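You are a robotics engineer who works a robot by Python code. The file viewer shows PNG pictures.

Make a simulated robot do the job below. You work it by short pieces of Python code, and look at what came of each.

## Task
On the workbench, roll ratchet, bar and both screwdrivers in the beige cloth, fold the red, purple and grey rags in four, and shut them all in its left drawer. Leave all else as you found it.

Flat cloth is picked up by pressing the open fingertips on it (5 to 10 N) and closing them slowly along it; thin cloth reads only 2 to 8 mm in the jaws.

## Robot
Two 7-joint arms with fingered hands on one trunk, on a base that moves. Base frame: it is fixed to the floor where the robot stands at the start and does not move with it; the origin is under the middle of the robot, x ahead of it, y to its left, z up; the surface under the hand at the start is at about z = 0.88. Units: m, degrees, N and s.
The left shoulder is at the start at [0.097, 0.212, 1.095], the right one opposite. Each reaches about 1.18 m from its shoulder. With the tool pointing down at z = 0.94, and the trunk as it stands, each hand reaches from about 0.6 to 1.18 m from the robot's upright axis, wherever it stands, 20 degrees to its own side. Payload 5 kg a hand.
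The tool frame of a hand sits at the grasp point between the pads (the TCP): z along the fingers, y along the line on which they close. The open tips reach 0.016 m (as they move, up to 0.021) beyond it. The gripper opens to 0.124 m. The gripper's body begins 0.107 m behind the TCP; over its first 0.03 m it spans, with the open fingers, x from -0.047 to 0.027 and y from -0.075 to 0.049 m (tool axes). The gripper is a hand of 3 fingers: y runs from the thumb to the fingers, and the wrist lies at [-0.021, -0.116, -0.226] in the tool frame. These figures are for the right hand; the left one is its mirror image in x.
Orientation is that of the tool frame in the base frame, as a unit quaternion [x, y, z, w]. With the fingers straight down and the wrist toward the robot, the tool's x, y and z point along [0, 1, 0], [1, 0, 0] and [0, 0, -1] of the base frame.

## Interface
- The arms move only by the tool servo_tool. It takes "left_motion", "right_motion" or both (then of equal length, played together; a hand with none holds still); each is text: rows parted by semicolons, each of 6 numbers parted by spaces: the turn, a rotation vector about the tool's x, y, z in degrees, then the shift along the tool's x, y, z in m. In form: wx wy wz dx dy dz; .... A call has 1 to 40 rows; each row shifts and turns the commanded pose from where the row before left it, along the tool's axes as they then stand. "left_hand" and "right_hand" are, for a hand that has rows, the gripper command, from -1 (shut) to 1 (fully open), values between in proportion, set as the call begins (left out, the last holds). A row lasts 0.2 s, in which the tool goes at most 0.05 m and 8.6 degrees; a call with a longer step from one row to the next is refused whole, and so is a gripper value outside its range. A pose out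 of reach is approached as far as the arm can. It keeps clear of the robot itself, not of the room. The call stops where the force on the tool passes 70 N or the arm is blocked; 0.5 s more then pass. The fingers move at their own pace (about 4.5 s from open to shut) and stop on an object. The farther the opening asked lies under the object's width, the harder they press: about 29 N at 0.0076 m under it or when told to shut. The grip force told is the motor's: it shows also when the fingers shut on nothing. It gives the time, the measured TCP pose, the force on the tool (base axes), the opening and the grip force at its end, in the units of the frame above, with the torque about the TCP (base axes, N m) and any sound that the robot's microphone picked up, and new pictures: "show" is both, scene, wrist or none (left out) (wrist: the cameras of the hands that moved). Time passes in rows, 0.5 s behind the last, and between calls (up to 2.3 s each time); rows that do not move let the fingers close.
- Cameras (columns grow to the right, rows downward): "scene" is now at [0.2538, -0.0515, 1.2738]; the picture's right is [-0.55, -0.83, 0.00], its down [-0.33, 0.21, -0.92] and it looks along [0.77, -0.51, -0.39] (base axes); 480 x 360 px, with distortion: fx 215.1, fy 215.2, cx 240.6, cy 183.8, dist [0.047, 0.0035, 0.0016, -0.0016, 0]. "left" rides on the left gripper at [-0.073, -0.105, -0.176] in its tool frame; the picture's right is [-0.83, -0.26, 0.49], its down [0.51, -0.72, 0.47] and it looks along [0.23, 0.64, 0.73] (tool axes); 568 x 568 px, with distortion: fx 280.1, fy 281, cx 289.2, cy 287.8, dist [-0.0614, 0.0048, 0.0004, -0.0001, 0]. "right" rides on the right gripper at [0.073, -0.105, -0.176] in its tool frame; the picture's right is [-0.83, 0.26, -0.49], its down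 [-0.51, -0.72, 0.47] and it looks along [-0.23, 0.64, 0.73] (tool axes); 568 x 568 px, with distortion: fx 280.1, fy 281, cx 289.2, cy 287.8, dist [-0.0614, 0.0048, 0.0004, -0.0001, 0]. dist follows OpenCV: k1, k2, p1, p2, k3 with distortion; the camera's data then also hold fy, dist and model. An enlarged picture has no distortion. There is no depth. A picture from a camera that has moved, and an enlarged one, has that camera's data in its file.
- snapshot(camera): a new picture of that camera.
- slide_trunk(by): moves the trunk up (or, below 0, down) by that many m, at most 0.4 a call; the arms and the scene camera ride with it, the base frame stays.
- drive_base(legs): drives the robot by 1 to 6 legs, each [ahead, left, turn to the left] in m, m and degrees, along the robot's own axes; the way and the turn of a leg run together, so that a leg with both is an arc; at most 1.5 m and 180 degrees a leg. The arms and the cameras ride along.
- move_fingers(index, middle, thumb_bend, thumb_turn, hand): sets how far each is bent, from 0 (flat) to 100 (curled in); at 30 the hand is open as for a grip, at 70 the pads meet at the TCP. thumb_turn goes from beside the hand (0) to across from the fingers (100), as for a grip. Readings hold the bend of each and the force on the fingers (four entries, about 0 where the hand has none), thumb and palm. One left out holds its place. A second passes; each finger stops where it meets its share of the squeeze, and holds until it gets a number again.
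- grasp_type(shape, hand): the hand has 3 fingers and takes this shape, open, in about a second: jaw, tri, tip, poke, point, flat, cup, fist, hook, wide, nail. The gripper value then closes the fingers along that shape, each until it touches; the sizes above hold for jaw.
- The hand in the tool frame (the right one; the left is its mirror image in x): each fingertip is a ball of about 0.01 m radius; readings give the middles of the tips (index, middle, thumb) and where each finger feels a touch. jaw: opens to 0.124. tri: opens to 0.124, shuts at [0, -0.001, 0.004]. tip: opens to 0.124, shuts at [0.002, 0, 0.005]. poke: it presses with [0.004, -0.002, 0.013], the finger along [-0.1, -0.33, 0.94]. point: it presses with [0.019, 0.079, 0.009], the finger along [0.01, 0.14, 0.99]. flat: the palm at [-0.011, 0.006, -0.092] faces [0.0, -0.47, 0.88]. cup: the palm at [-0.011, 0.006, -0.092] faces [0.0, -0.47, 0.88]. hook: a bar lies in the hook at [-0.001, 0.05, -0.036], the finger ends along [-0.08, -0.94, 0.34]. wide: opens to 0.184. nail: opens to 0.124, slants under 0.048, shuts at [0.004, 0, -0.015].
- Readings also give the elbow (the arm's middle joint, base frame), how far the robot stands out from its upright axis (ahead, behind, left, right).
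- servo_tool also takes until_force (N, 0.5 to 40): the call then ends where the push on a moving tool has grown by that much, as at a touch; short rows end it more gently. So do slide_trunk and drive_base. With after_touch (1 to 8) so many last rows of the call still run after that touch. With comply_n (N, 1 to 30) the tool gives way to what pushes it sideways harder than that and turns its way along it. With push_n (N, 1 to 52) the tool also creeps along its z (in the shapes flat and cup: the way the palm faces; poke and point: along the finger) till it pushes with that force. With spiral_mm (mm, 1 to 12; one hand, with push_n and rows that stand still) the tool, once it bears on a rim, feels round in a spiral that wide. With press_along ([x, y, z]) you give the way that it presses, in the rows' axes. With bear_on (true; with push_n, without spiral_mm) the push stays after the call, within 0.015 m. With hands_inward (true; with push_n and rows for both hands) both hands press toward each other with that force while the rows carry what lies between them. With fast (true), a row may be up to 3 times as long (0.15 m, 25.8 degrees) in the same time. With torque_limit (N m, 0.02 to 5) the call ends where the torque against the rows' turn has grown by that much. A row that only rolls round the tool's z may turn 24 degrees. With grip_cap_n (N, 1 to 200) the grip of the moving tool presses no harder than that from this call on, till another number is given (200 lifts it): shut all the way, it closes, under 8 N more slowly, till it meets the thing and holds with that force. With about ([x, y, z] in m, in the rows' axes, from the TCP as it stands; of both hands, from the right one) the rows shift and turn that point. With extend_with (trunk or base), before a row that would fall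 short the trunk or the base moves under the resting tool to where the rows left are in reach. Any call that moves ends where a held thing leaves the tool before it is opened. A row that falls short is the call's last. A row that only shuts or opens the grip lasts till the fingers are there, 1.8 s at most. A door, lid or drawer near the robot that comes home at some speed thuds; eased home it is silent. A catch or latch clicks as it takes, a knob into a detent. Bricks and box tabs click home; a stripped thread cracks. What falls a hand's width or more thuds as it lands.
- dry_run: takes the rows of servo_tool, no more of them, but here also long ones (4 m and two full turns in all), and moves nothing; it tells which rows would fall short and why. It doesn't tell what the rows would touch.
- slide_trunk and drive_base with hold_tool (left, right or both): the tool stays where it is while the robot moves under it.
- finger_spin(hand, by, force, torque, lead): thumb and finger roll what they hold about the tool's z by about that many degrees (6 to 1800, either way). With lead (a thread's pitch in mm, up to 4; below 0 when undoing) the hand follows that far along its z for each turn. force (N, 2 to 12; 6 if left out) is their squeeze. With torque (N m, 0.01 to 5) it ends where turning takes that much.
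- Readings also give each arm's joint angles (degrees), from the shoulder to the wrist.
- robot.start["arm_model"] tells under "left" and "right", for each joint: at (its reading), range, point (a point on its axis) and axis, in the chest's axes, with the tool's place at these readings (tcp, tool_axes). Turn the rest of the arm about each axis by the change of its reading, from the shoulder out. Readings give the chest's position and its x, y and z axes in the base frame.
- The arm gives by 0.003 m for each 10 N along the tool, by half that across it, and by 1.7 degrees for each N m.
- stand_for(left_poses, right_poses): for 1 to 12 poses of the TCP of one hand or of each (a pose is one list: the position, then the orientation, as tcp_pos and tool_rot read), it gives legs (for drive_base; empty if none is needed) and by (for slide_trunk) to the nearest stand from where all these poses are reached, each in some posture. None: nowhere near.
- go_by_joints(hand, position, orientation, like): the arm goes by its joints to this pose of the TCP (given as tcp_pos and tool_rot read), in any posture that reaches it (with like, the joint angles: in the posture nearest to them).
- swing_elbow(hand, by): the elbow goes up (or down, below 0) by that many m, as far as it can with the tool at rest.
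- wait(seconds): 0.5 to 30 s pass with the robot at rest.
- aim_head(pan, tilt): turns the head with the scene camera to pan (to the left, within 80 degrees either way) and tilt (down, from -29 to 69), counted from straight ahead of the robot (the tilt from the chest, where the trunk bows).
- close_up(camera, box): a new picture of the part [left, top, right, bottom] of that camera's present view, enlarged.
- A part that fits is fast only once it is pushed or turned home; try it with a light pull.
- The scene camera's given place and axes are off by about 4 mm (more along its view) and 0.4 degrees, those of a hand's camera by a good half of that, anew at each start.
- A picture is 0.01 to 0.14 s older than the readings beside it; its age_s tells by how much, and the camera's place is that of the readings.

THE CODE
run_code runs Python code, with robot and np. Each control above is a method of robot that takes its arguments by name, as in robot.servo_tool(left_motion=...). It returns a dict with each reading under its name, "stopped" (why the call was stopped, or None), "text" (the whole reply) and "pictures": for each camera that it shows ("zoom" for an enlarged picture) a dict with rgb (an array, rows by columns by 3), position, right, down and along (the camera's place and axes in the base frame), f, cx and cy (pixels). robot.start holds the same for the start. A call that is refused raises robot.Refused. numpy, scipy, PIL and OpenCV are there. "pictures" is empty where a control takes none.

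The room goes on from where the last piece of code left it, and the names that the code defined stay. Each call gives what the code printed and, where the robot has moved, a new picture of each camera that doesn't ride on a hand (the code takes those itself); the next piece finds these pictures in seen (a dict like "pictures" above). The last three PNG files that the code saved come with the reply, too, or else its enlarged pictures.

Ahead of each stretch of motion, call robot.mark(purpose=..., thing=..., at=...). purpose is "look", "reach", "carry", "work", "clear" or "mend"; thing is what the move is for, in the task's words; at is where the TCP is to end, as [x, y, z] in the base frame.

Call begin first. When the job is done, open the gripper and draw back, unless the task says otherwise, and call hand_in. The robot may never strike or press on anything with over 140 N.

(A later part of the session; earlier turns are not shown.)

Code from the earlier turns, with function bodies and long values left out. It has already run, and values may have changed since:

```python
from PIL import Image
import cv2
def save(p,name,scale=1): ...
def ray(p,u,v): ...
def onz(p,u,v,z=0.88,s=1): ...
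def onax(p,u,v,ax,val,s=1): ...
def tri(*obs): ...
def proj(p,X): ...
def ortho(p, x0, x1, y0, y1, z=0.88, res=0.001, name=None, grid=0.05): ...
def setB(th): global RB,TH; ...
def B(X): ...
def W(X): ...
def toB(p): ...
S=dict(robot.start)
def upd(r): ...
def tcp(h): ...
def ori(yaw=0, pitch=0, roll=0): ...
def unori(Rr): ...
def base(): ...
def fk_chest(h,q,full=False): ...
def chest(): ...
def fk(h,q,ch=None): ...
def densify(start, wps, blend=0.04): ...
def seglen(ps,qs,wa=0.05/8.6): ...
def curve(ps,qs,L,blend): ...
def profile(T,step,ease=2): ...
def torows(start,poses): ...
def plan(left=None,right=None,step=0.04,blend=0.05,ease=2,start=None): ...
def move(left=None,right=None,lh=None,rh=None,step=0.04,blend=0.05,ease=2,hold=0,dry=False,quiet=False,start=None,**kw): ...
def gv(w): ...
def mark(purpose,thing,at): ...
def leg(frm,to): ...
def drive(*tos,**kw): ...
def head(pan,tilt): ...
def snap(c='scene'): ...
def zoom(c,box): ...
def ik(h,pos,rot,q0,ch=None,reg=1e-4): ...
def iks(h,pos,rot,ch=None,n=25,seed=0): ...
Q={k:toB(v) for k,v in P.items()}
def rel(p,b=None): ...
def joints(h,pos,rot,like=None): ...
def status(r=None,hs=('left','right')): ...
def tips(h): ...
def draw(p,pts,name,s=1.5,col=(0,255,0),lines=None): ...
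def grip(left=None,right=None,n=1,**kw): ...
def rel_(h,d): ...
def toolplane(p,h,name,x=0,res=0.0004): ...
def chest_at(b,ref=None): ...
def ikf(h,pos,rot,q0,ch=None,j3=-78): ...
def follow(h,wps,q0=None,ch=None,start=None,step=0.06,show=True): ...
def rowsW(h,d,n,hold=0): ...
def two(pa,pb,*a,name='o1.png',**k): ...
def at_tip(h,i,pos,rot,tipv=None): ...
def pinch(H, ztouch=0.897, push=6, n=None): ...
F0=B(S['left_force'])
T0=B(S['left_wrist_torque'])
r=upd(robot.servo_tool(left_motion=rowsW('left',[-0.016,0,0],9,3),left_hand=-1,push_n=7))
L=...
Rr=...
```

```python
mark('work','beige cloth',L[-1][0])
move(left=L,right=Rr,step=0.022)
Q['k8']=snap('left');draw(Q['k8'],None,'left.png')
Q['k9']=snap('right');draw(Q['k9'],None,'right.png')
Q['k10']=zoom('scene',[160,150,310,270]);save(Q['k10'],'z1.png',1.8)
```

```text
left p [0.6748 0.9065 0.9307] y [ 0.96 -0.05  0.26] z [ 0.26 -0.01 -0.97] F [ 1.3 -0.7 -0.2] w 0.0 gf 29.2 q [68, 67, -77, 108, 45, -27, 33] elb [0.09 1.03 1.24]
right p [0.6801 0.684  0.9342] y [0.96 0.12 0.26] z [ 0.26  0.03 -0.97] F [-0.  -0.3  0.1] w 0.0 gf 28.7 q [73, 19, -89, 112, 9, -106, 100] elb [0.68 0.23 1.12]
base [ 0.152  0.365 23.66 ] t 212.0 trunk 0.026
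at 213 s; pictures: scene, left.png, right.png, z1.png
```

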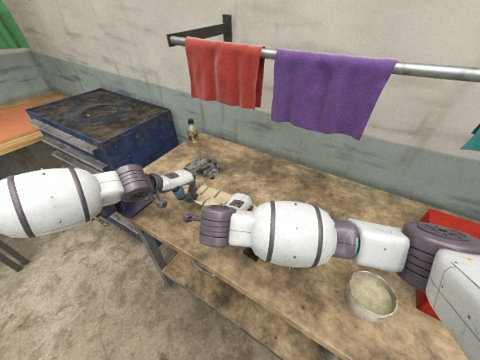

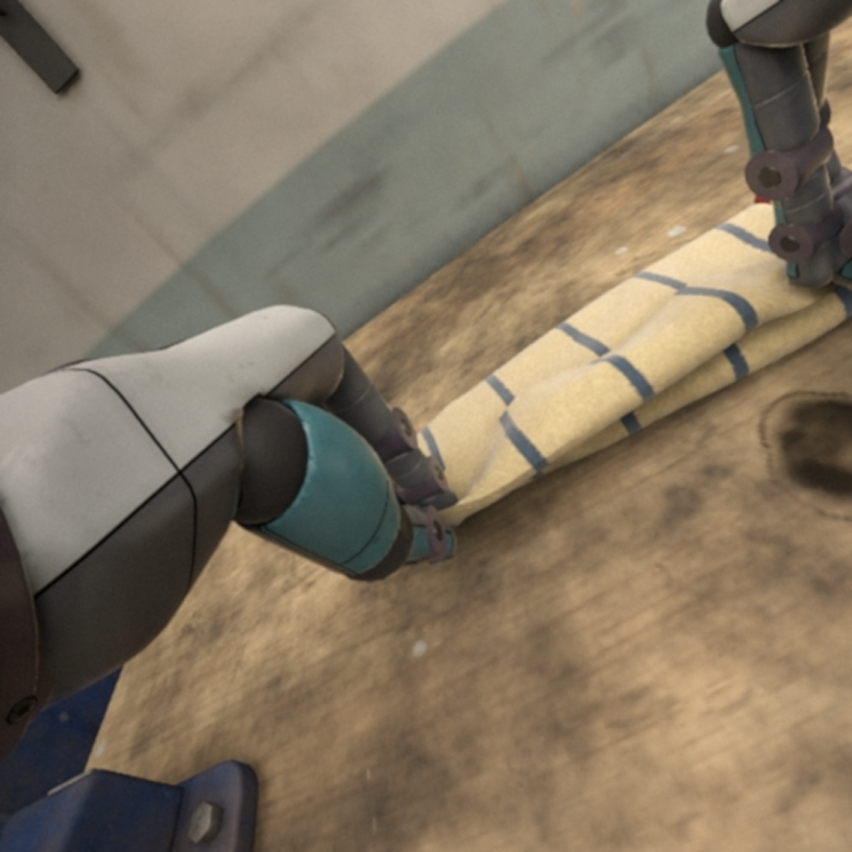

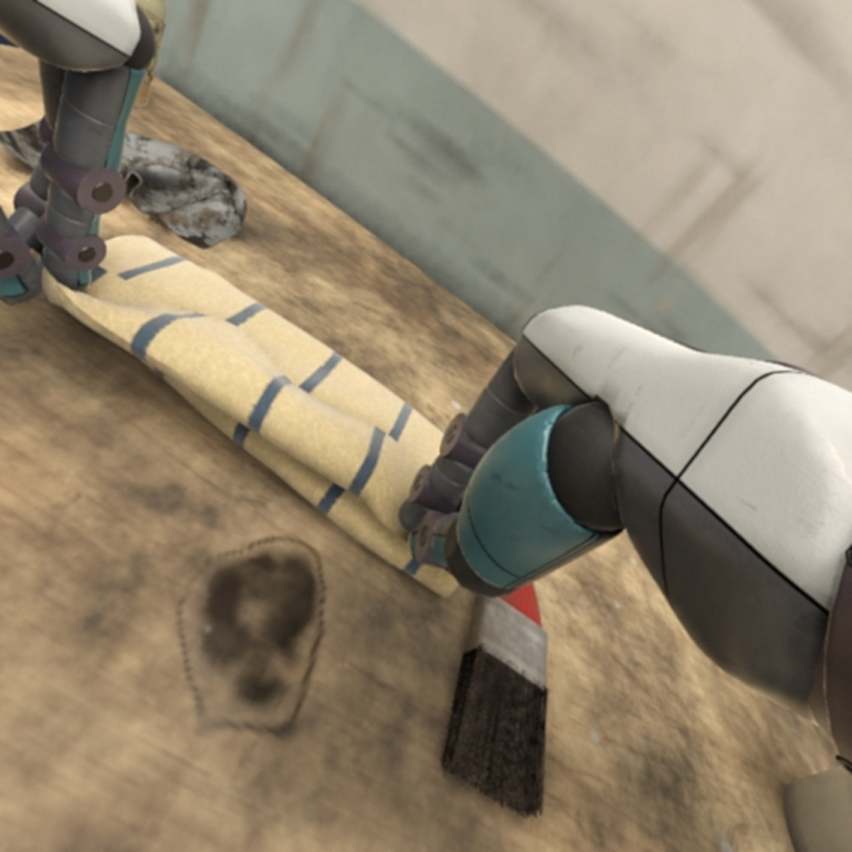

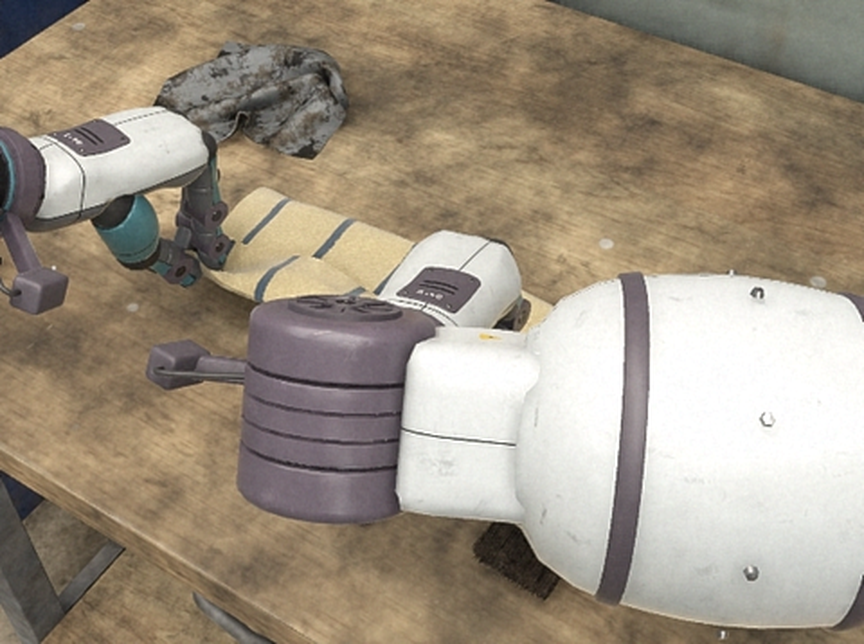

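```python
print('near',onz(Q['k9'],330,514,0.89,1.5),onz(Q['k8'],634,433,0.89,1.5),'far',onz(Q['k9'],410,405,0.915,1.5),onz(Q['k9'],260,305,0.915,1.5))
move(left=[([0.664,0.906,0.912],ori(-3,15))],right=[([0.660,0.683,0.912],ori(7,15))],step=0.008)
Q['l0']=snap('right');draw(Q['l0'],None,'z1.png')
move(left=[([0.650,0.906,0.914],ori(-3,5))],right=[([0.646,0.683,0.914],ori(7,5))],lh=gv(0.03),rh=gv(0.03),step=0.005,ease=0,hold=2)
Q['l1']=snap('left');draw(Q['l1'],None,'left.png')
Q['l2']=snap('right');draw(Q['l2'],None,'right.png')
```

```text
near [0.684  0.7285 0.89  ] [0.6925 0.7944 0.89  ] far [0.7863 0.7233 0.915 ] [0.7787 0.847  0.915 ]
left p [0.6638 0.9065 0.9125] y [ 0.96 -0.05  0.26] z [ 0.26 -0.01 -0.97] F [ 1.2 -0.6  0.5] w 0.0 gf 29.0 q [65, 67, -76, 108, 42, -26, 34] elb [0.08 1.03 1.23]
right p [0.6608 0.6825 0.912 ] y [0.96 0.11 0.26] z [ 0.26  0.03 -0.97] F [ 0.3 -0.   0.3] w 0.0 gf 29.0 q [70, 18, -91, 112, 7, -107, 102] elb [0.67 0.24 1.11]
base [ 0.152  0.365 23.66 ] t 215.4 trunk 0.026
  + left_mean force : [0.56, -0.43, -0.21]
  + right_mean force : [0.03, -0.14, 0.39]
left p [0.65   0.9063 0.9135] y [ 0.99 -0.05  0.09] z [ 0.09 -0.   -1.  ] F [ 0.6 -0.4 -0.2] w 0.0288 gf 0.1 q [71, 66, -80, 108, 54, -36, 26] elb [0.1  1.04 1.24]
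right p [0.646  0.683  0.9138] y [0.99 0.13 0.09] z [ 0.09  0.02 -1.  ] F [ 0.2 -0.1  0.5] w 0.0277 gf 0.0 q [70, 19, -86, 112, 17, -105, 99] elb [0.67 0.23 1.1 ]
base [ 0.152  0.365 23.66 ] t 218.3 trunk 0.026
at 218 s; pictures: scene, z1.png, left.png, right.png
```

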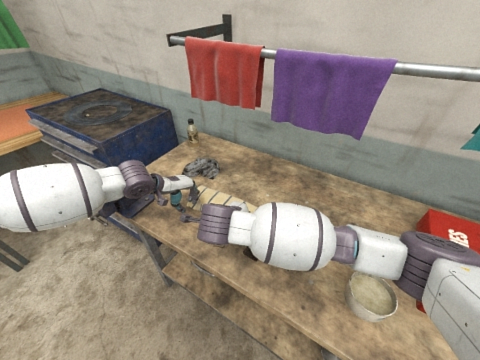

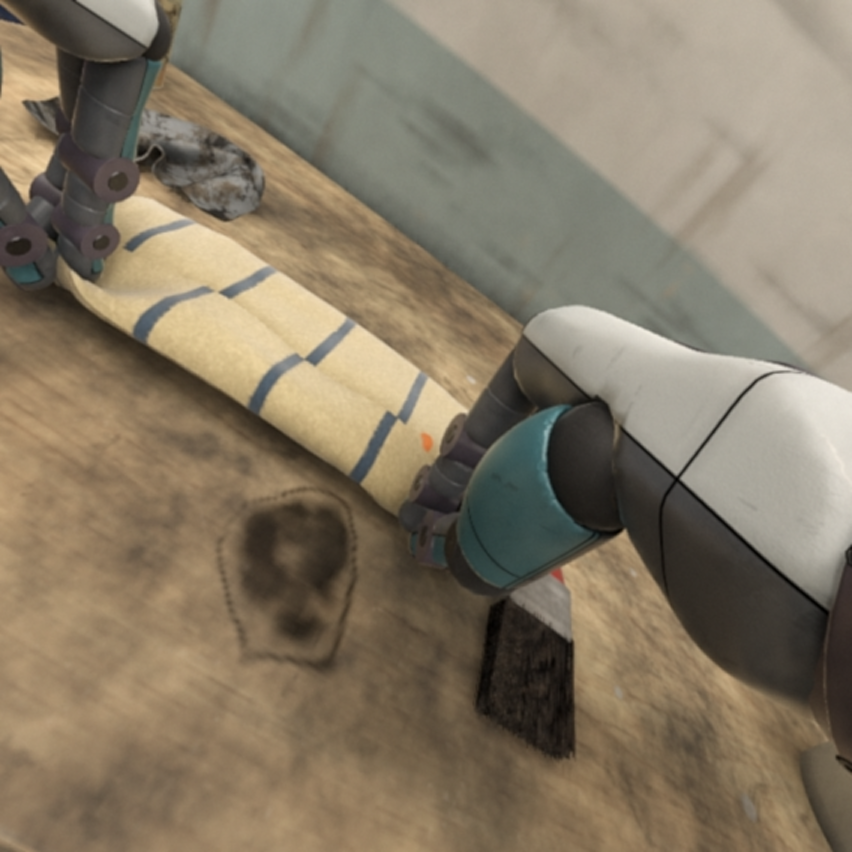

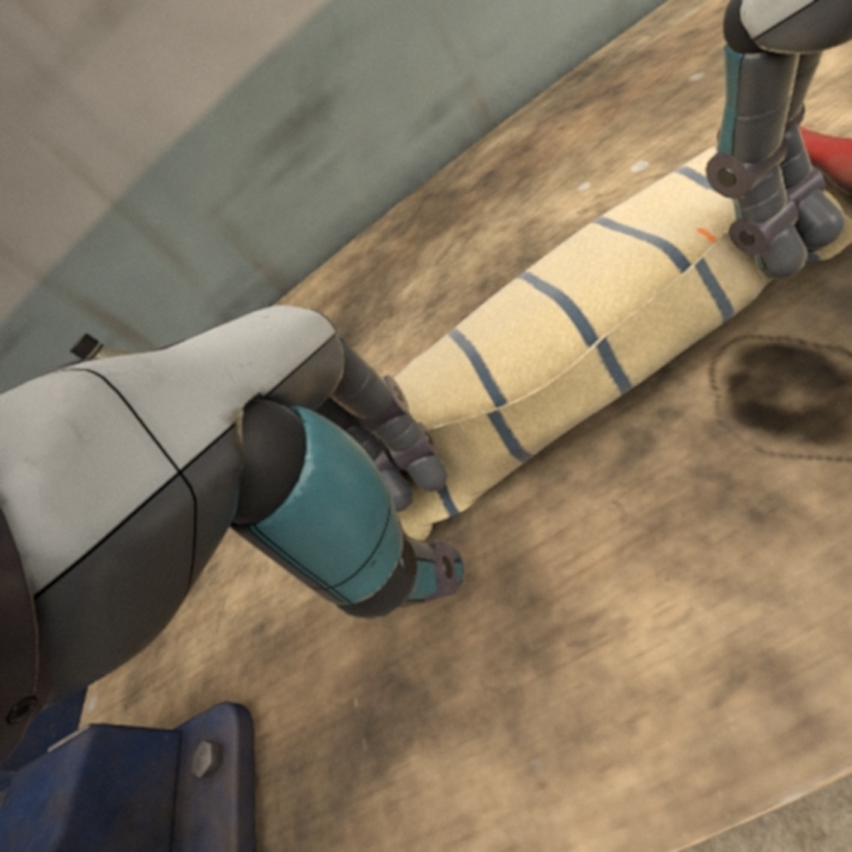

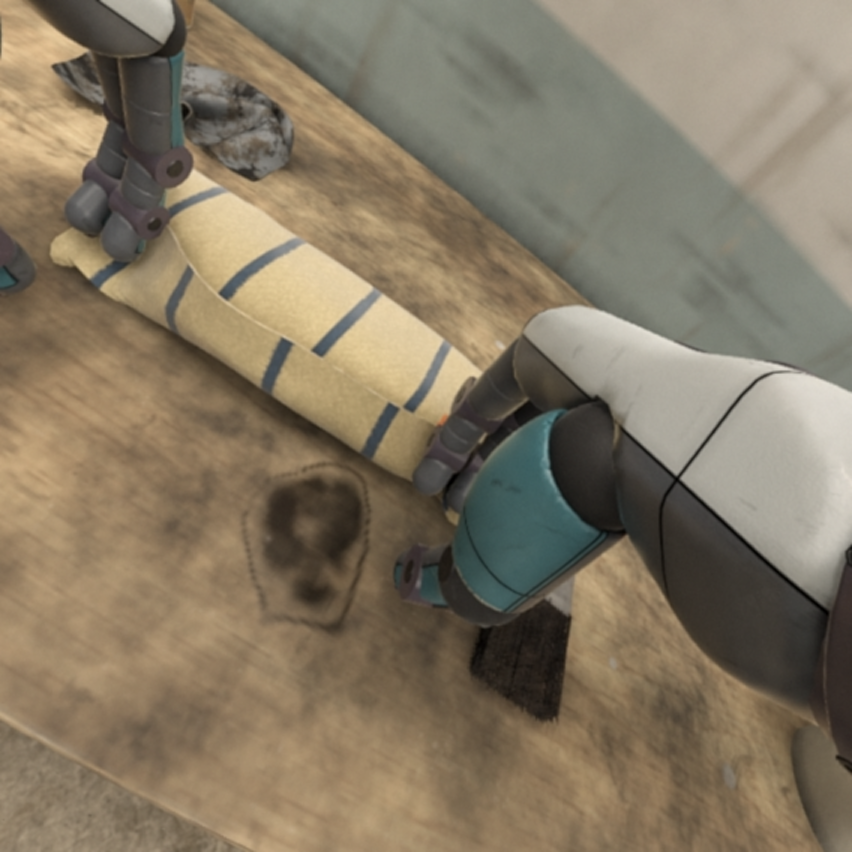

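```python
print('hem',tri((Q['l1'],603,340,1.5),(Q['l2'],286,339,1.5)),tri((Q['l1'],493,411,1.5),(Q['l2'],190,267,1.5)),tri((Q['l1'],702,260,1.5),(Q['l2'],392,404,1.5)))
print('bottom',tri((Q['l1'],627,391,1.5),(Q['l2'],266,392,1.5)),tri((Q['l1'],526,460,1.5),(Q['l2'],174,330,1.5)))
print('orange spot',tri((Q['l1'],706,234,1.5),(Q['l2'],445,420,1.5)))
print('far',onz(Q['l2'],378,291,0.917,1.5),onz(Q['l2'],300,240,0.917,1.5),onz(Q['l2'],447,341,0.917,1.5))
```

```text
hem (array([0.6623, 0.7925, 0.9399]), [0.0012, 0.0012]) (array([0.6683, 0.8501, 0.9347]), [0.0011, 0.0011]) (array([0.6734, 0.7354, 0.9363]), [0.0014, 0.0014])
bottom (array([0.6592, 0.7908, 0.904 ]), [0.0014, 0.0014]) (array([0.6646, 0.8511, 0.8935]), [0.001, 0.001])
orange spot (array([0.7154, 0.7022, 0.9119]), [0.0007, 0.0007])
far [0.7762 0.788  0.917 ] [0.7679 0.8484 0.917 ] [0.7795 0.7287 0.917 ]
at 218 s; pictures: none, as the robot has not moved
```

```python
o=ori(-15,-20);tv=[0.004,0.04,0.005]
L=[([0.64,0.90,0.965],ori(-5,-5)),at_tip('left',0,[0.70,0.805,0.972],o,tv),at_tip('left',0,[0.695,0.795,0.937],o,tv),at_tip('left',0,[0.655,0.795,0.928],o,tv),at_tip('left',0,[0.632,0.795,0.902],o,tv),at_tip('left',0,[0.61,0.80,0.93],o,tv)]
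Rr=[([0.64,0.665,0.955],ori(12,3)),([0.68,0.52,1.02],ori(35,3)),([0.70,0.45,1.04],ori(45,3)),([0.71,0.42,1.05],ori(48,3)),([0.71,0.41,1.05],ori(50,3)),([0.71,0.41,1.05],ori(50,3))]
move(left=L,right=Rr,dry=True)
mark('work','beige cloth',L[-2][0])
move(left=L[:2],right=Rr[:2],lh=gv(0.06),step=0.03,blend=0.03)
move(left=L[2:],right=Rr[2:],step=0.018,blend=0.015)
Q['l3']=snap('left');draw(Q['l3'],None,'left.png')
Q['l4']=zoom('scene',[150,150,310,290]);save(Q['l4'],'z1.png',1.8)
```

```text
13 rows: every row is in reach
left fingertips at the last pose, as now bent (base frame): [[0.773, 0.617, 0.935], [0.785, 0.637, 0.935], [0.736, 0.647, 0.954]]
right fingertips at the last pose, as now bent (base frame): [[0.806, 0.24, 1.047], [0.82, 0.221, 1.047], [0.769, 0.204, 1.046]]
left p [0.6649 0.8097 0.9904] y [ 0.91 -0.24 -0.34] z [-0.33  0.09 -0.94] F [ 0.4  0.1 -0.5] w 0.0569 gf 0.1 q [87, 52, -83, 105, 75, -71, 15] elb [0.24 1.02 1.27]
right p [0.6792 0.5205 1.0212] y [0.82 0.57 0.05] z [ 0.04  0.03 -1.  ] F [-0.1  0.2  0.3] w 0.0277 gf 0.1 q [77, 49, -80, 134, 34, -82, 73] elb [ 0.68 -0.    1.21]
base [ 0.152  0.365 23.66 ] t 220.8 trunk 0.026
left p [0.5738 0.806  0.9479] y [ 0.91 -0.24 -0.34] z [-0.33  0.09 -0.94] F [ 0.6 -0.  -0.5] w 0.0569 gf 0.1 q [82, 61, -84, 116, 70, -67, 18] elb [0.16 1.04 1.26]
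right p [0.7105 0.41   1.0494] y [0.64 0.76 0.05] z [ 0.03  0.04 -1.  ] F [-0.1  0.4  0.2] w 0.0277 gf 0.1 q [79, 70, -77, 137, 49, -60, 48] elb [ 0.61 -0.14  1.28]
base [ 0.152  0.365 23.66 ] t 223.7 trunk 0.026
at 224 s; pictures: scene, left.png, z1.png
```

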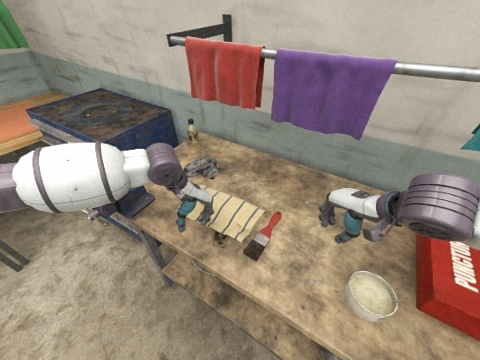

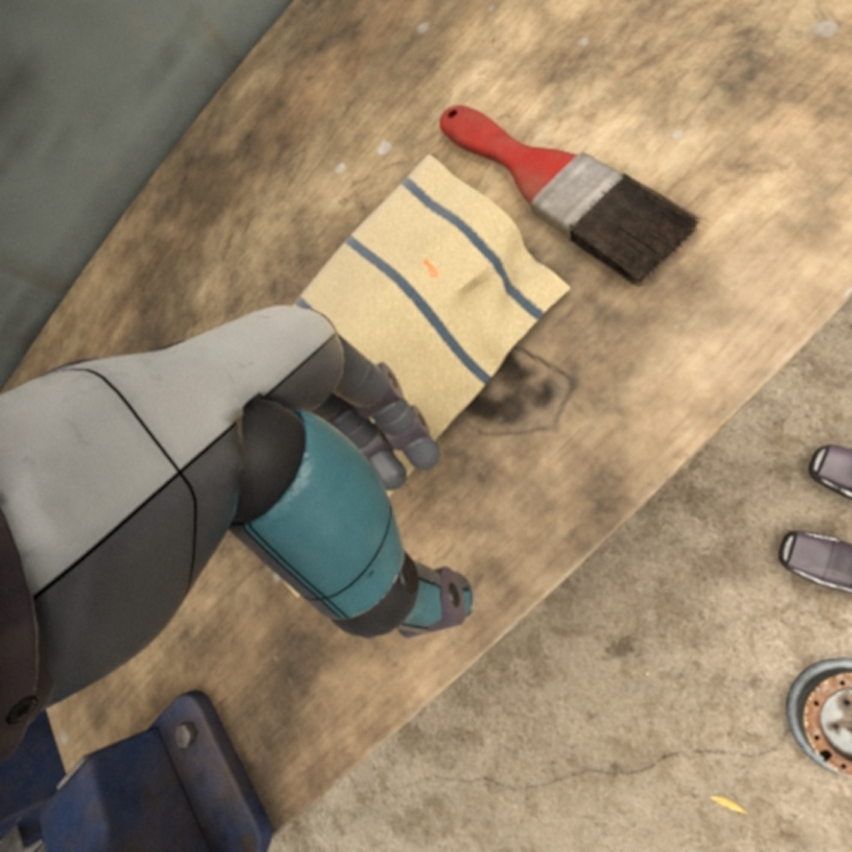

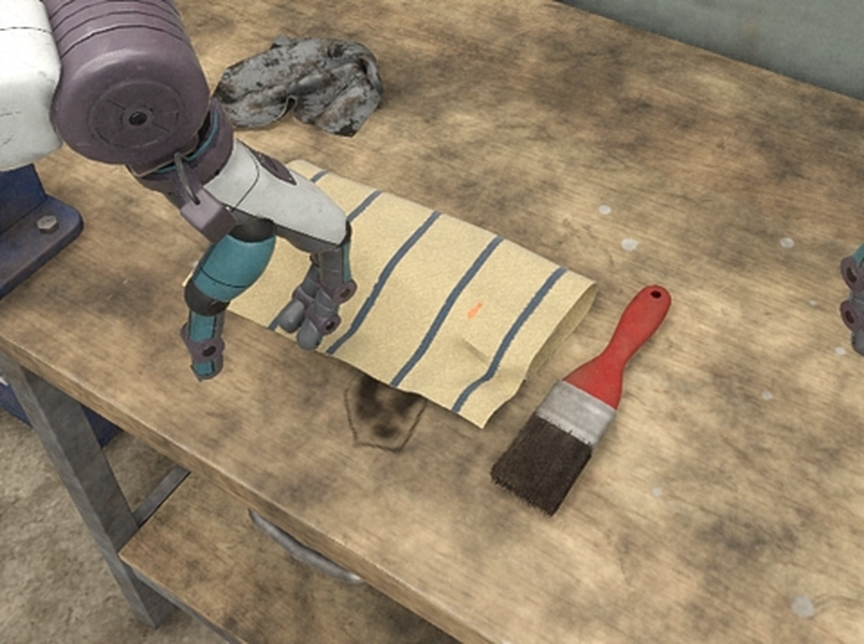

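```python
Q['l5']=zoom('scene',[175,245,255,305]);save(Q['l5'],'z1.png',2)
Image.fromarray(Q['z6']['rgb']).crop((40,70,220,170)).resize((900,500),Image.LANCZOS).save('z2.png')
Image.fromarray(Q['f5']['rgb']).crop((170,220,270,290)).resize((900,630),Image.LANCZOS).save('z3.png')
print('rim now',onz(Q['l3'],787,712,0.0,1.5),onz(Q['l3'],835,659,0.0,1.5),onz(Q['l3'],835,772,0.0,1.5),'leaf',onz(Q['l3'],728,803,0.0,1.5),onz(Q['s6'],37,690,0,2))
```

```text
rim now [-0.0143  0.7565  0.    ] [0.0041 0.6073 0.    ] [-0.149   0.7712  0.    ] leaf [-0.079   0.9823 -0.    ] [-0.0758  0.981   0.    ]
at 224 s; pictures: z1.png, z2.png, z3.png
```

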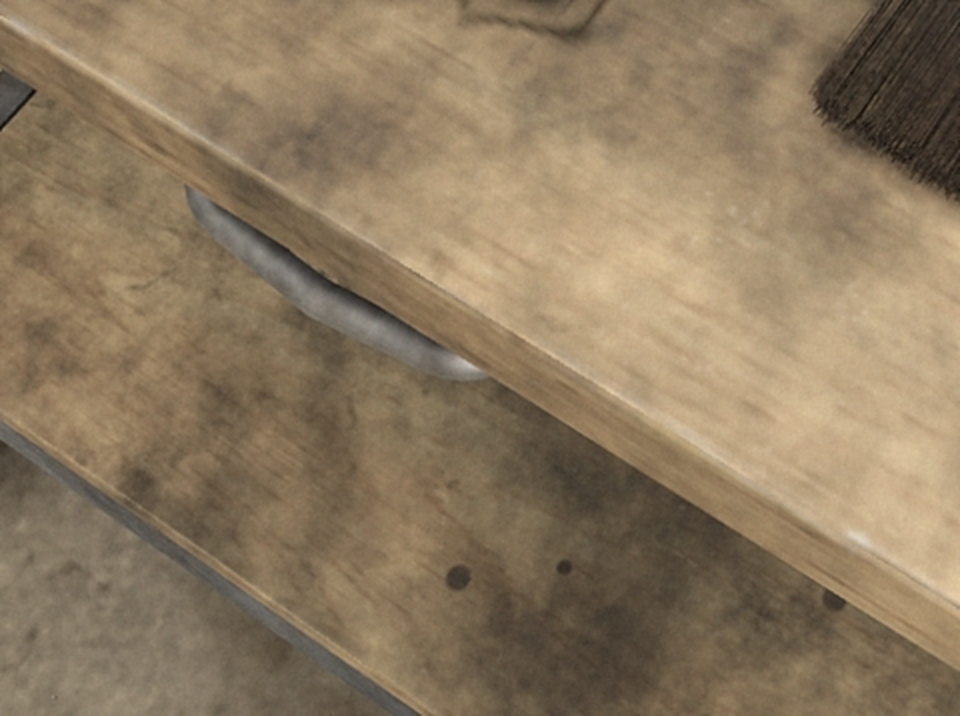

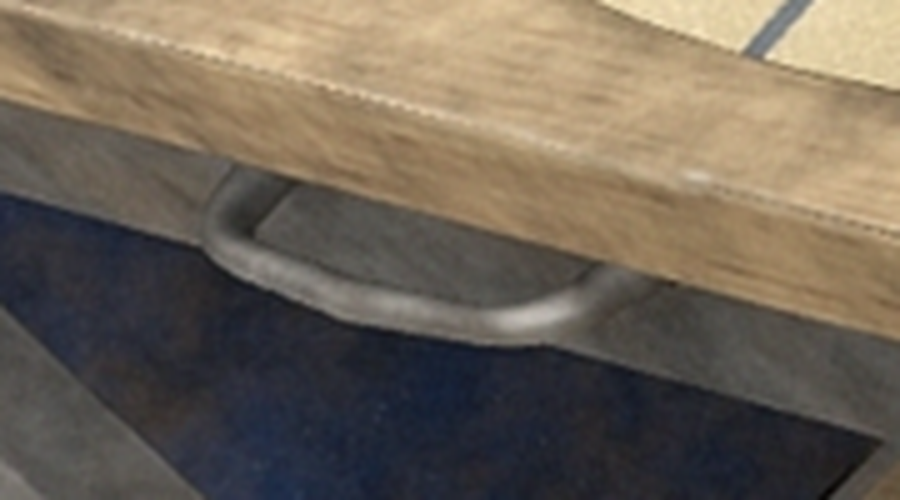

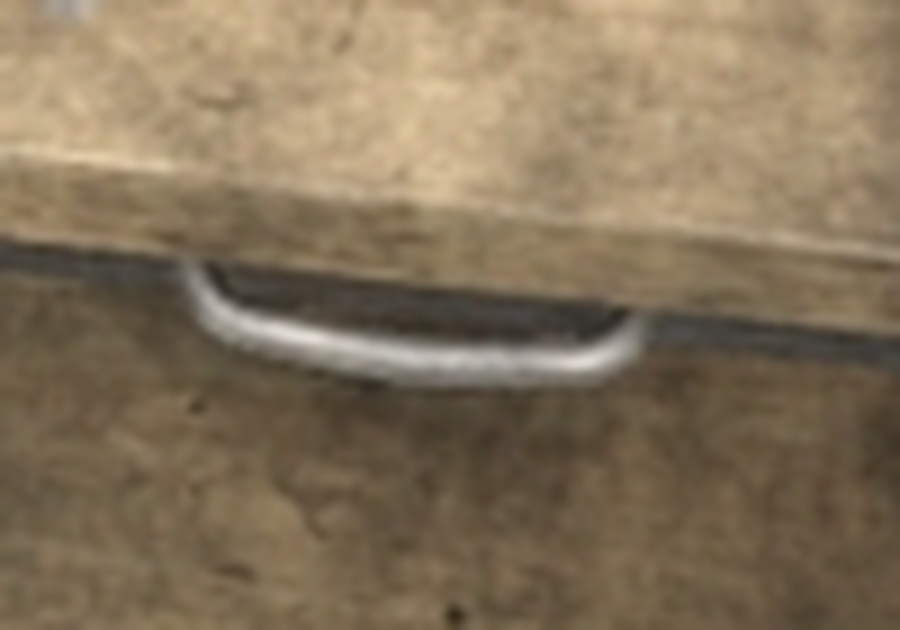

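```python
for a,b in [((318,303),(110,130)),((205,208),(86.4,118.6)),((455,366),(146,134))]:
    print(tri((Q['l5'],*a,2),(Q['z6'],*b,1)))
p=Q['z6']
print('top edge',onz(p,179,105,0.882),'bottom edge of top',[onax(p,*uv,0,0.515) for uv in [(179,131),(40,90)]])
for u in (0.53,0.55,0.57):
    print(u,'front bottom',onax(p,215,157,0,u),onax(p,419,211,0,u),'gap',onax(p,425,200,0,u),onax(p,3,99,0,u))
def wall(p,u,v0,v1,z0,z1,res=0.001):
    vs=np.arange(v1,v0,-res);zs=np.arange(z1,z0,-res);ZZ,VV=np.meshgrid(zs,vs,indexing='ij')
    uv=proj(p,np.stack([np.full(VV.size,u),VV.ravel(),ZZ.ravel()],1)).astype(np.float32)
    im=np.ascontiguousarray(cv2.remap(p['rgb'],uv[:,0].reshape(VV.shape),uv[:,1].reshape(VV.shape),cv2.INTER_CUBIC));ov=im.copy()
    for v in np.arange(np.ceil(v0/.05)*.05,v1,.05):
        j=int(round((v1-v)/res));cv2.line(ov,(j,0),(j,im.shape[0]),(0,255,255),1)
    for z in np.arange(np.ceil(z0/.05)*.05,z1,.05):
        i=int(round((z1-z)/res));cv2.line(ov,(0,i),(im.shape[1],i),(0,255,255),1)
    im=cv2.addWeighted(im,.75,ov,.25,0)
    for v in np.arange(np.ceil(v0/.05)*.05,v1,.05): cv2.putText(im,f'{v:.2f}',(int((v1-v)/res)+2,12),0,.38,(255,255,0),1,cv2.LINE_AA)
    for z in np.arange(np.ceil(z0/.05)*.05,z1,.05): cv2.putText(im,f'{z:.2f}',(2,int((z1-z)/res)-2),0,.38,(255,255,0),1,cv2.LINE_AA)
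    return im
Image.fromarray(np.vstack([wall(Q[k],0.55,0.2,1.3,0.62,0.92) for k in('z6','s1','s7')])).save('o1.png')
```

```text
(array([0.5267, 0.7495, 0.7772]), [0.0005, 0.0005])
(array([0.5336, 0.799 , 0.7756]), [0.0014, 0.0014])
(array([0.536 , 0.7035, 0.7743]), [0.0026, 0.0026])
top edge [0.5137 0.5523 0.882 ] bottom edge of top [array([0.515 , 0.5867, 0.8349]), array([0.515 , 0.7924, 0.8381])]
0.53 front bottom [0.53   0.5826 0.781 ] [0.53   0.2998 0.7914] gap [0.53   0.2881 0.815 ] [0.53   0.9473 0.7721]
0.55 front bottom [0.55   0.6179 0.7505] [0.55   0.3157 0.7616] gap [0.55   0.3031 0.7868] [0.55   1.0076 0.7409]
0.57 front bottom [0.57   0.6531 0.7199] [0.57   0.3316 0.7318] gap [0.57   0.3182 0.7586] [0.57   1.0679 0.7098]
at 224 s; pictures: o1.png
```

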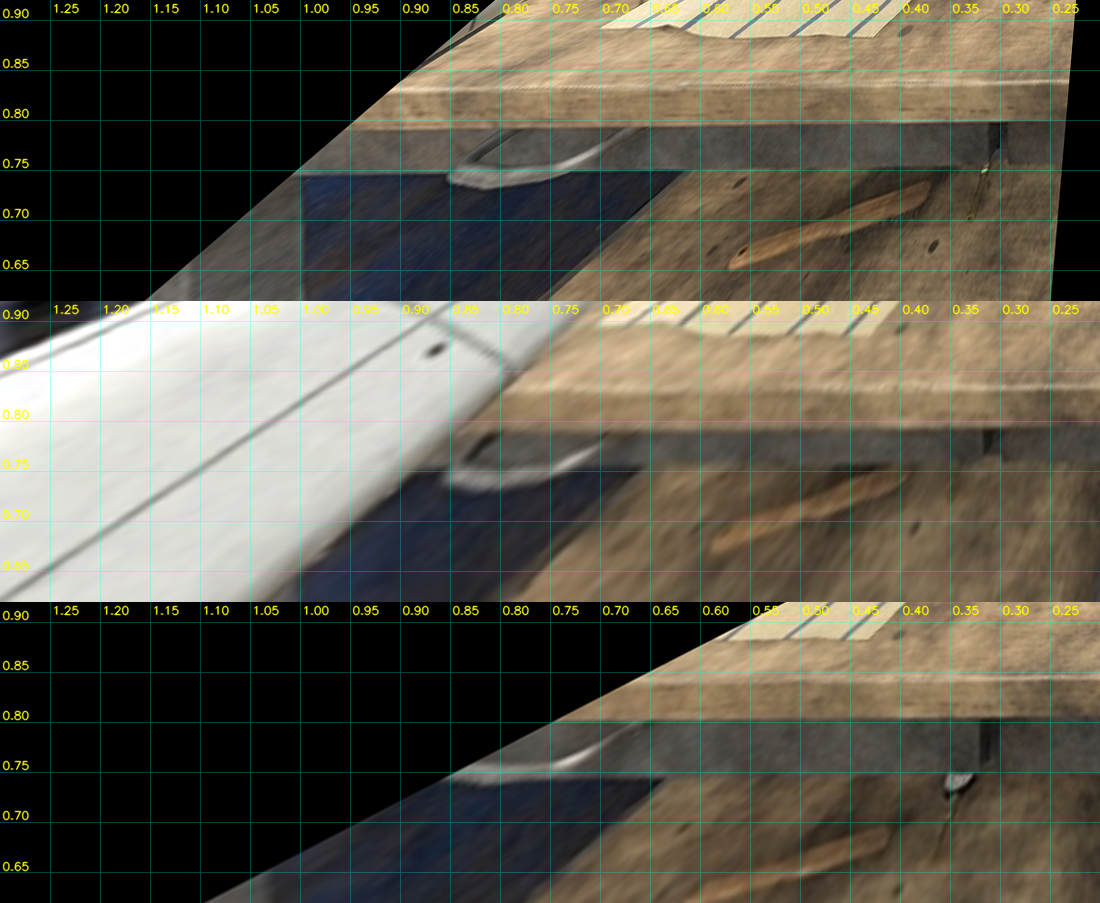

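```python
mark('look','left drawer',tcp('left')[0])
Q['m0']=head(12,64);save(Q['m0'],'m0.png',2)
ortho(Q['m0'],-0.1,0.7,0.0,1.2,z=0.78,res=0.0015,name='o1.png',grid=0.1)
print(Q['m0']['position'])
z=Q['g3'];Image.fromarray(z['rgb']).crop((0,100,200,300)).resize((700,700),Image.LANCZOS).save('z1.png')
```

```text
[0.2621 0.4267 1.4993]
at 225 s; pictures: scene, m0.png, o1.png, z1.png
```

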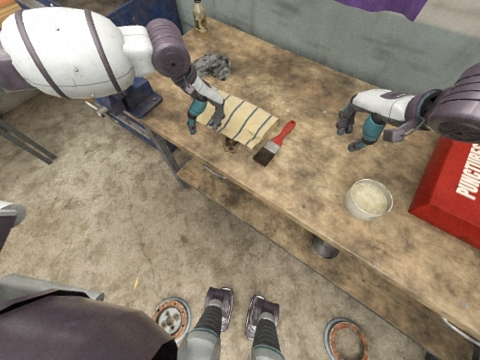

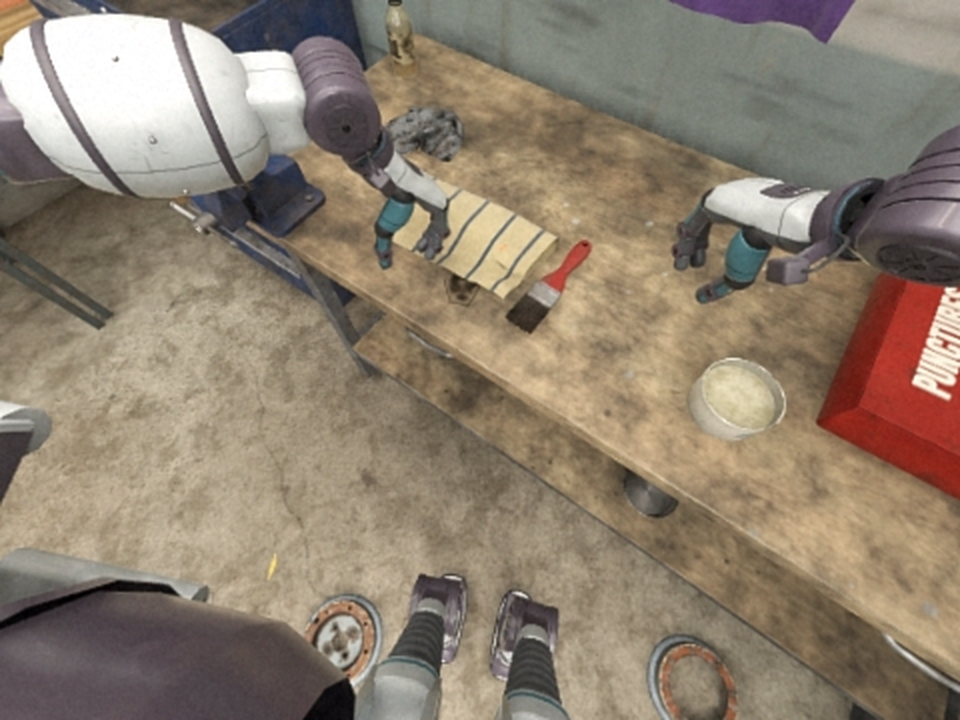

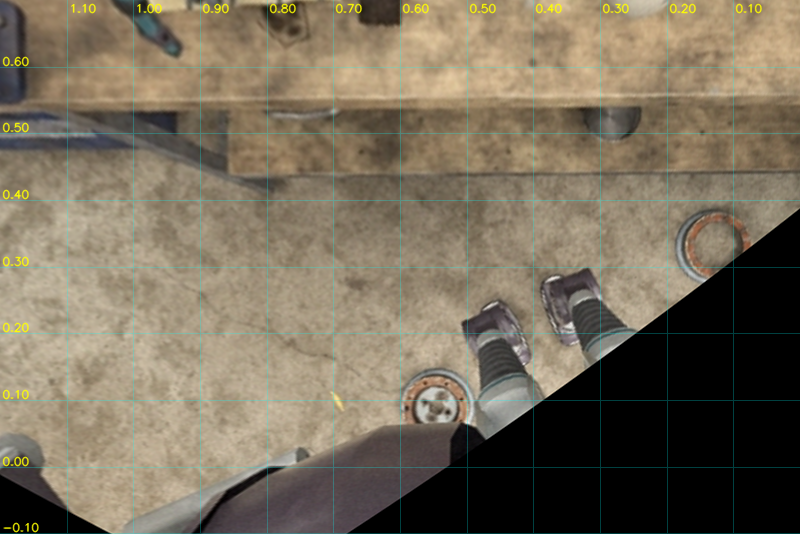

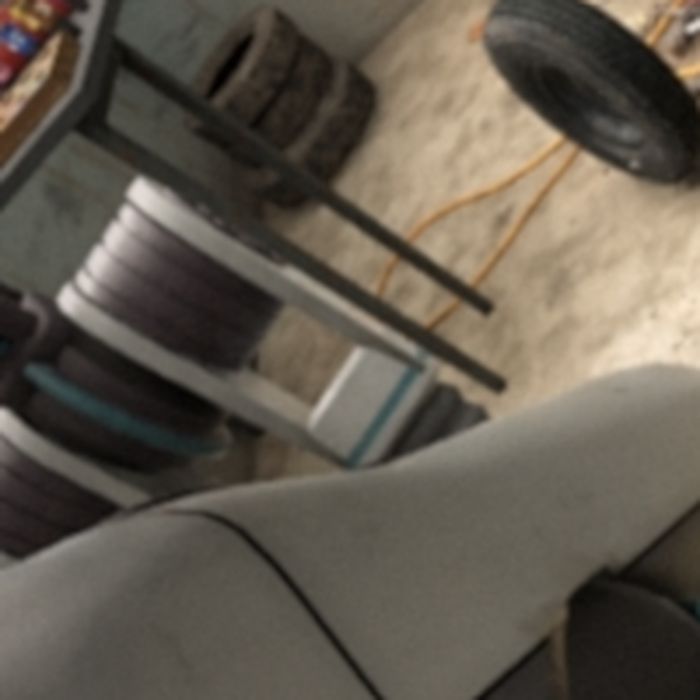

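```python
L=[([0.46,0.81,0.94],ori(-8,20)),([0.41,0.78,0.83],ori(0,68)),([0.47,0.75,0.774],ori(0,98)),([0.532,0.75,0.776],None),([0.39,0.75,0.776],None),([0.24,0.75,0.776],None)]
follow('left',L);move(left=L,dry=True);
```

```text
left [0.46 0.81 0.94] err 0.0 q [ 50.  90. -78. 135.  -8. -19.  77.] elb [-0.07  1.02  1.33] wr [0.28 0.86 1.11]
left [0.41 0.78 0.83] err 0.0 q [  18.   69.  -78.  108. -111.  -73.  151.] elb [-0.06  0.98  1.15] wr [0.16 0.8  0.81]
left [0.47  0.75  0.774] err 0.0 q [  24.   44.  -78.   75. -126. -101.  161.] elb [0.04 0.88 0.99] wr [0.26 0.77 0.63]
left [0.532 0.75  0.776] err 0.0 q [  28.   40.  -78.   72. -125.  -97.  163.] elb [0.08 0.87 0.98] wr [0.32 0.77 0.63]
left [0.39  0.75  0.776] err 0.0 q [  18.   48.  -78.   79. -129. -105.  160.] elb [-0.01  0.89  1.01] wr [0.18 0.77 0.63]
left [0.24  0.75  0.776] err 0.0 q [   3.   53.  -71.   79. -135. -114.  160.] elb [-0.09  0.88  1.04] wr [0.03 0.77 0.63]
29 rows: every row is in reach
left fingertips at the last pose, as now bent (base frame): [[0.418, 0.657, 0.817], [0.425, 0.681, 0.816], [0.431, 0.663, 0.737]]
at 225 s; pictures: scene
```

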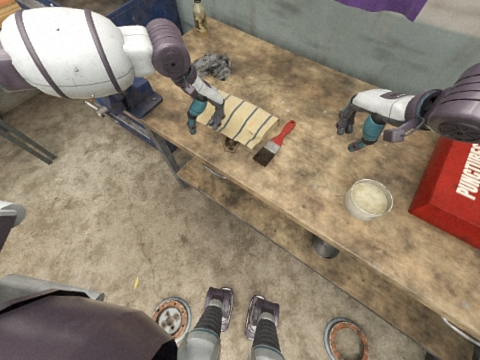

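```python
mark('reach','left drawer',[0.532,0.75,0.776])
move(left=L[:3],lh=gv(0.03),step=0.04)
Q['m1']=snap('left');draw(Q['m1'],np.r_[tips('left'),[[0.5267,0.7495,0.7772],[0.5336,0.799,0.7756],[0.536,0.7035,0.7743]]],'left.png')
Q['m2']=zoom('scene',[150,120,290,225]);save(Q['m2'],'z1.png',1.8)
```

```text
left p [0.47   0.7489 0.7749] y [-0.14  0.01  0.99] z [ 0.99 -0.    0.14] F [-0.4 -1.1 -0.9] w 0.0288 gf 0.0 q [29, 44, -87, 75, -122, -104, 159] elb [0.07 0.9  1.  ]
base [ 0.152  0.365 23.66 ] t 229.8 trunk 0.026
at 230 s; pictures: scene, left.png, z1.png
```

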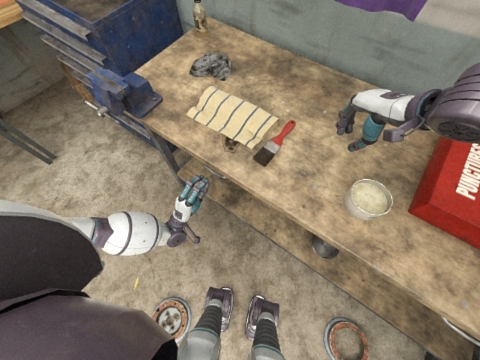

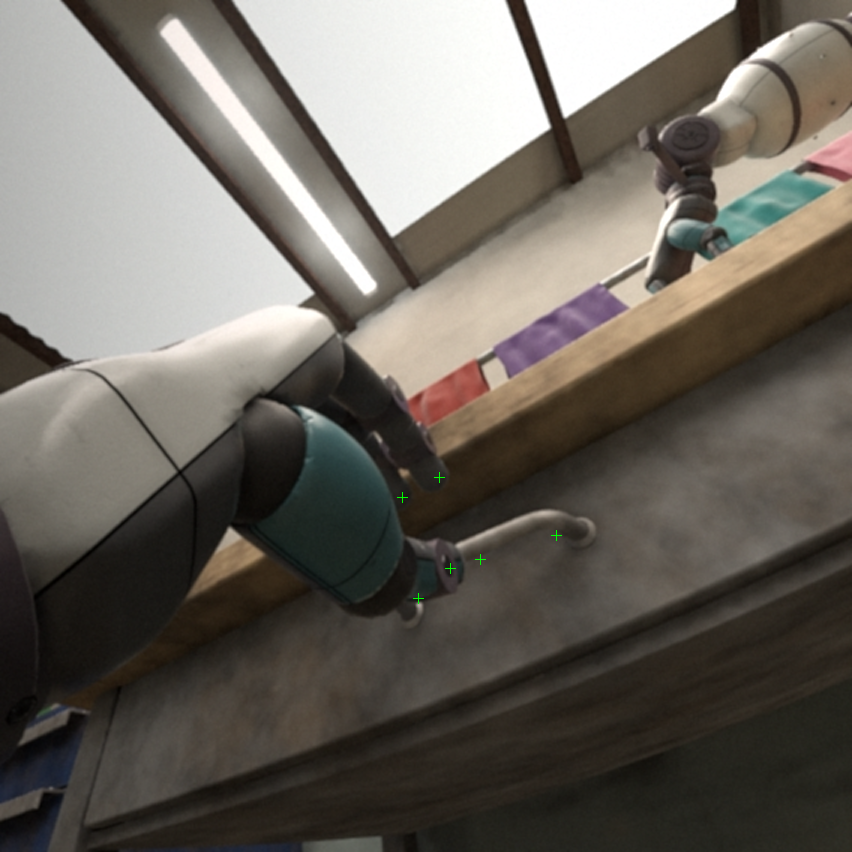

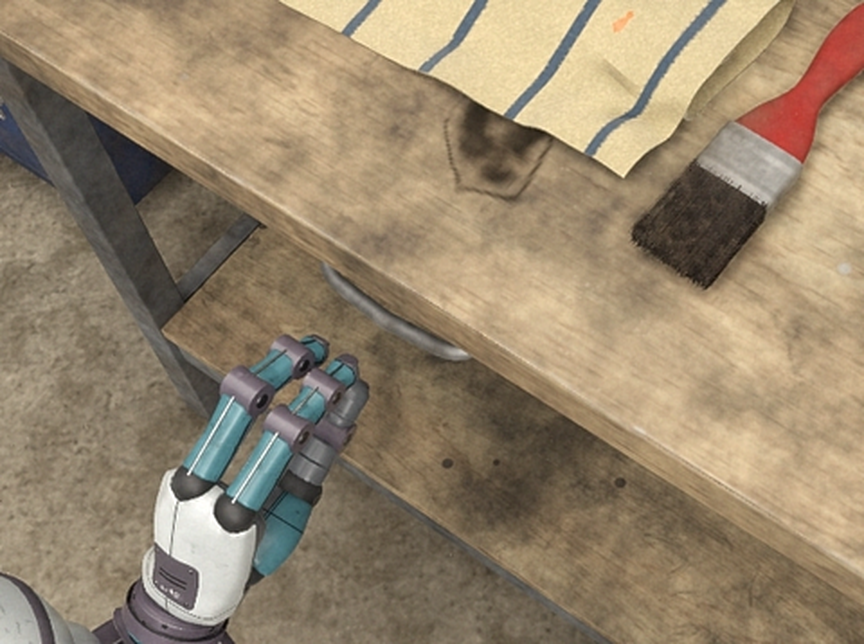

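```python
Q['m3']=zoom('left',[230,290,430,450]);save(Q['m3'],'z1.png',1.5)
print(tri((Q['m1'],548,518,1.5),(Q['l5'],455,366,2)),tri((Q['m1'],470,547,1.5),(Q['l5'],318,303,2)))
p=Q['m1']
for u in (0.55,0.56,0.57): print(u,'roots',onax(p,581,532,0,u,1.5),onax(p,410,614,0,u,1.5),'front bottom',onax(p,600,631,0,u,1.5),onax(p,88,824,0,u,1.5),'top',onax(p,120,688,0,u,1.5))
print('underside',onax(p,600,398,0,0.515,1.5),onax(p,600,352,0,0.515,1.5))
for u in (0.52,0.527): print(onax(p,470,547,0,u,1.5))
```

```text
(array([0.5303, 0.7018, 0.783 ]), [0.0008, 0.0008]) (array([0.523 , 0.7493, 0.784 ]), [0.0027, 0.0027])
0.55 roots [0.55   0.6905 0.7766] [0.55   0.8163 0.7773] front bottom [0.55   0.7053 0.7215] [0.55   1.1594 0.7223] top [0.55   1.1707 0.8357]
0.56 roots [0.56   0.6911 0.782 ] [0.56   0.8222 0.7828] front bottom [0.56   0.7066 0.7247] [0.56   1.1795 0.7255] top [0.56   1.1913 0.8435]
0.57 roots [0.57   0.6917 0.7875] [0.57   0.828  0.7882] front bottom [0.57   0.7078 0.7278] [0.57   1.1996 0.7286] top [0.57   1.2119 0.8514]
underside [0.515  0.6397 0.8318] [0.515  0.6208 0.8678]
[0.52   0.7509 0.7834]
[0.527  0.7534 0.7879]
at 230 s; pictures: z1.png
```

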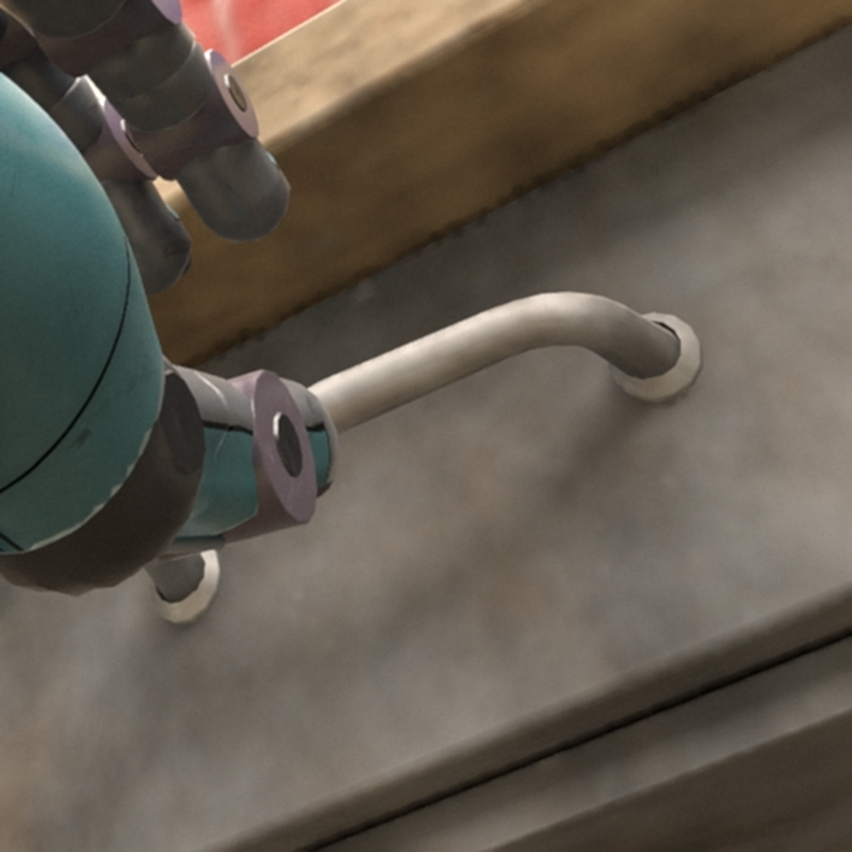

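```python
move(left=[([0.50,0.752,0.778],ori(0,98)),([0.528,0.752,0.778],None)],step=0.012,until_force=4)
move(left=[([0.528,0.752,0.782],None)],lh=-1,step=0.002,ease=0,hold=4)
print(tips('left'),S['left_finger forces'])
Q['m4']=zoom('left',[200,270,430,450]);save(Q['m4'],'z1.png',1.2)
```

```text
left p [0.5285 0.752  0.7769] y [-0.14 -0.    0.99] z [0.99 0.   0.14] F [-0.3 -1.2 -1.1] w 0.0288 gf 0.0 q [32, 41, -86, 72, -120, -100, 160] elb [0.1  0.89 1.  ]
base [ 0.152  0.365 23.66 ] t 232.7 trunk 0.026
  + left_mean force : [1.71, -2.99, -1.14]
  + left_touch : [[-0.0065, 0.0042, -0.005], [0.0164, 0.0018, -0.004], [-0.0009, -0.0061, -0.0057]]
  + right_mean force : [0.11, 0.08, 0.19]
left p [0.5309 0.7512 0.7817] y [-0.13 -0.    0.99] z [0.99 0.   0.13] F [ 6.1 -4.3 -1.1] w 0.0004 gf 29.0 q [32, 42, -86, 73, -120, -100, 160] elb [0.1  0.89 1.  ]
base [ 0.152  0.365 23.66 ] t 234.4 trunk 0.026
[[0.5342 0.7452 0.787 ]
 [0.5338 0.7673 0.7878]
 [0.5335 0.7522 0.7722]] [18.1, 4.8, 0.1, 0.0, 25.8, 0.0]
at 234 s; pictures: scene, z1.png
```

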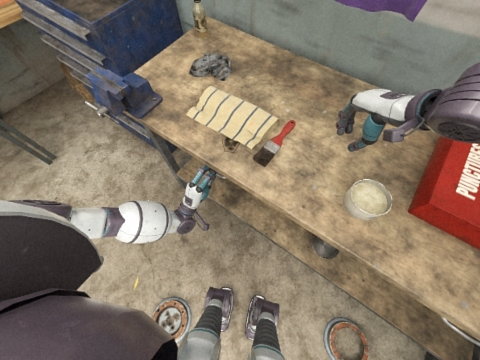

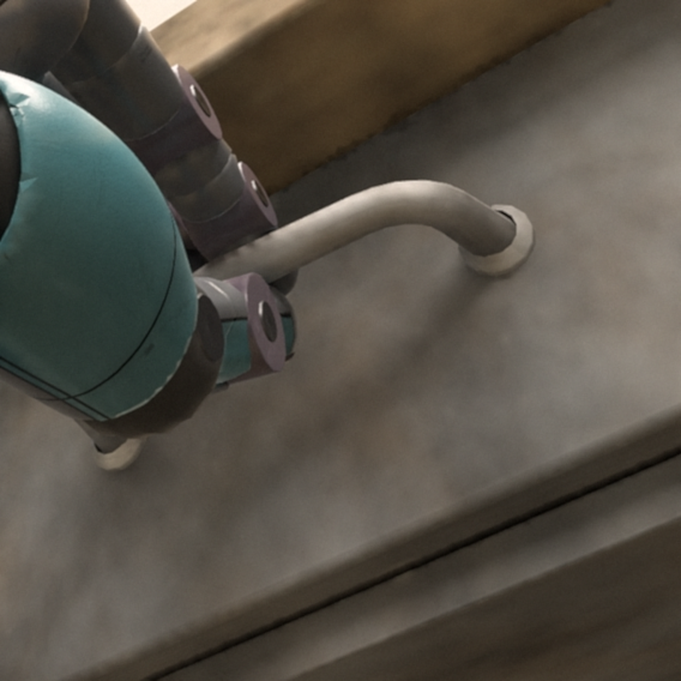

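```python
mark('work','left drawer',[0.24,0.751,0.782])
move(left=[(rel_('left',[-0.13,0,0]),None)],step=0.018,comply_n=8)
print(S['left_finger forces'])
Q['m5']=zoom('scene',[120,110,340,275]);save(Q['m5'],'z1.png',1.8)
```

```text
+ left_touch : [[-0.0059, 0.0025, -0.0054], [0.0159, 0.0019, -0.0045], [-0.0001, -0.0051, -0.0063]]
left p [0.3998 0.75   0.7816] y [-0.14 -0.    0.99] z [0.99 0.   0.14] F [ 3.6 -8.9 -1.1] w 0.0 gf 29.2 q [24, 49, -87, 80, -124, -108, 157] elb [0.02 0.91 1.02]
base [ 0.152  0.365 23.66 ] t 236.8 trunk 0.026
[17.4, 4.4, 0.0, 0.0, 25.4, 0.0]
at 237 s; pictures: scene, z1.png
```

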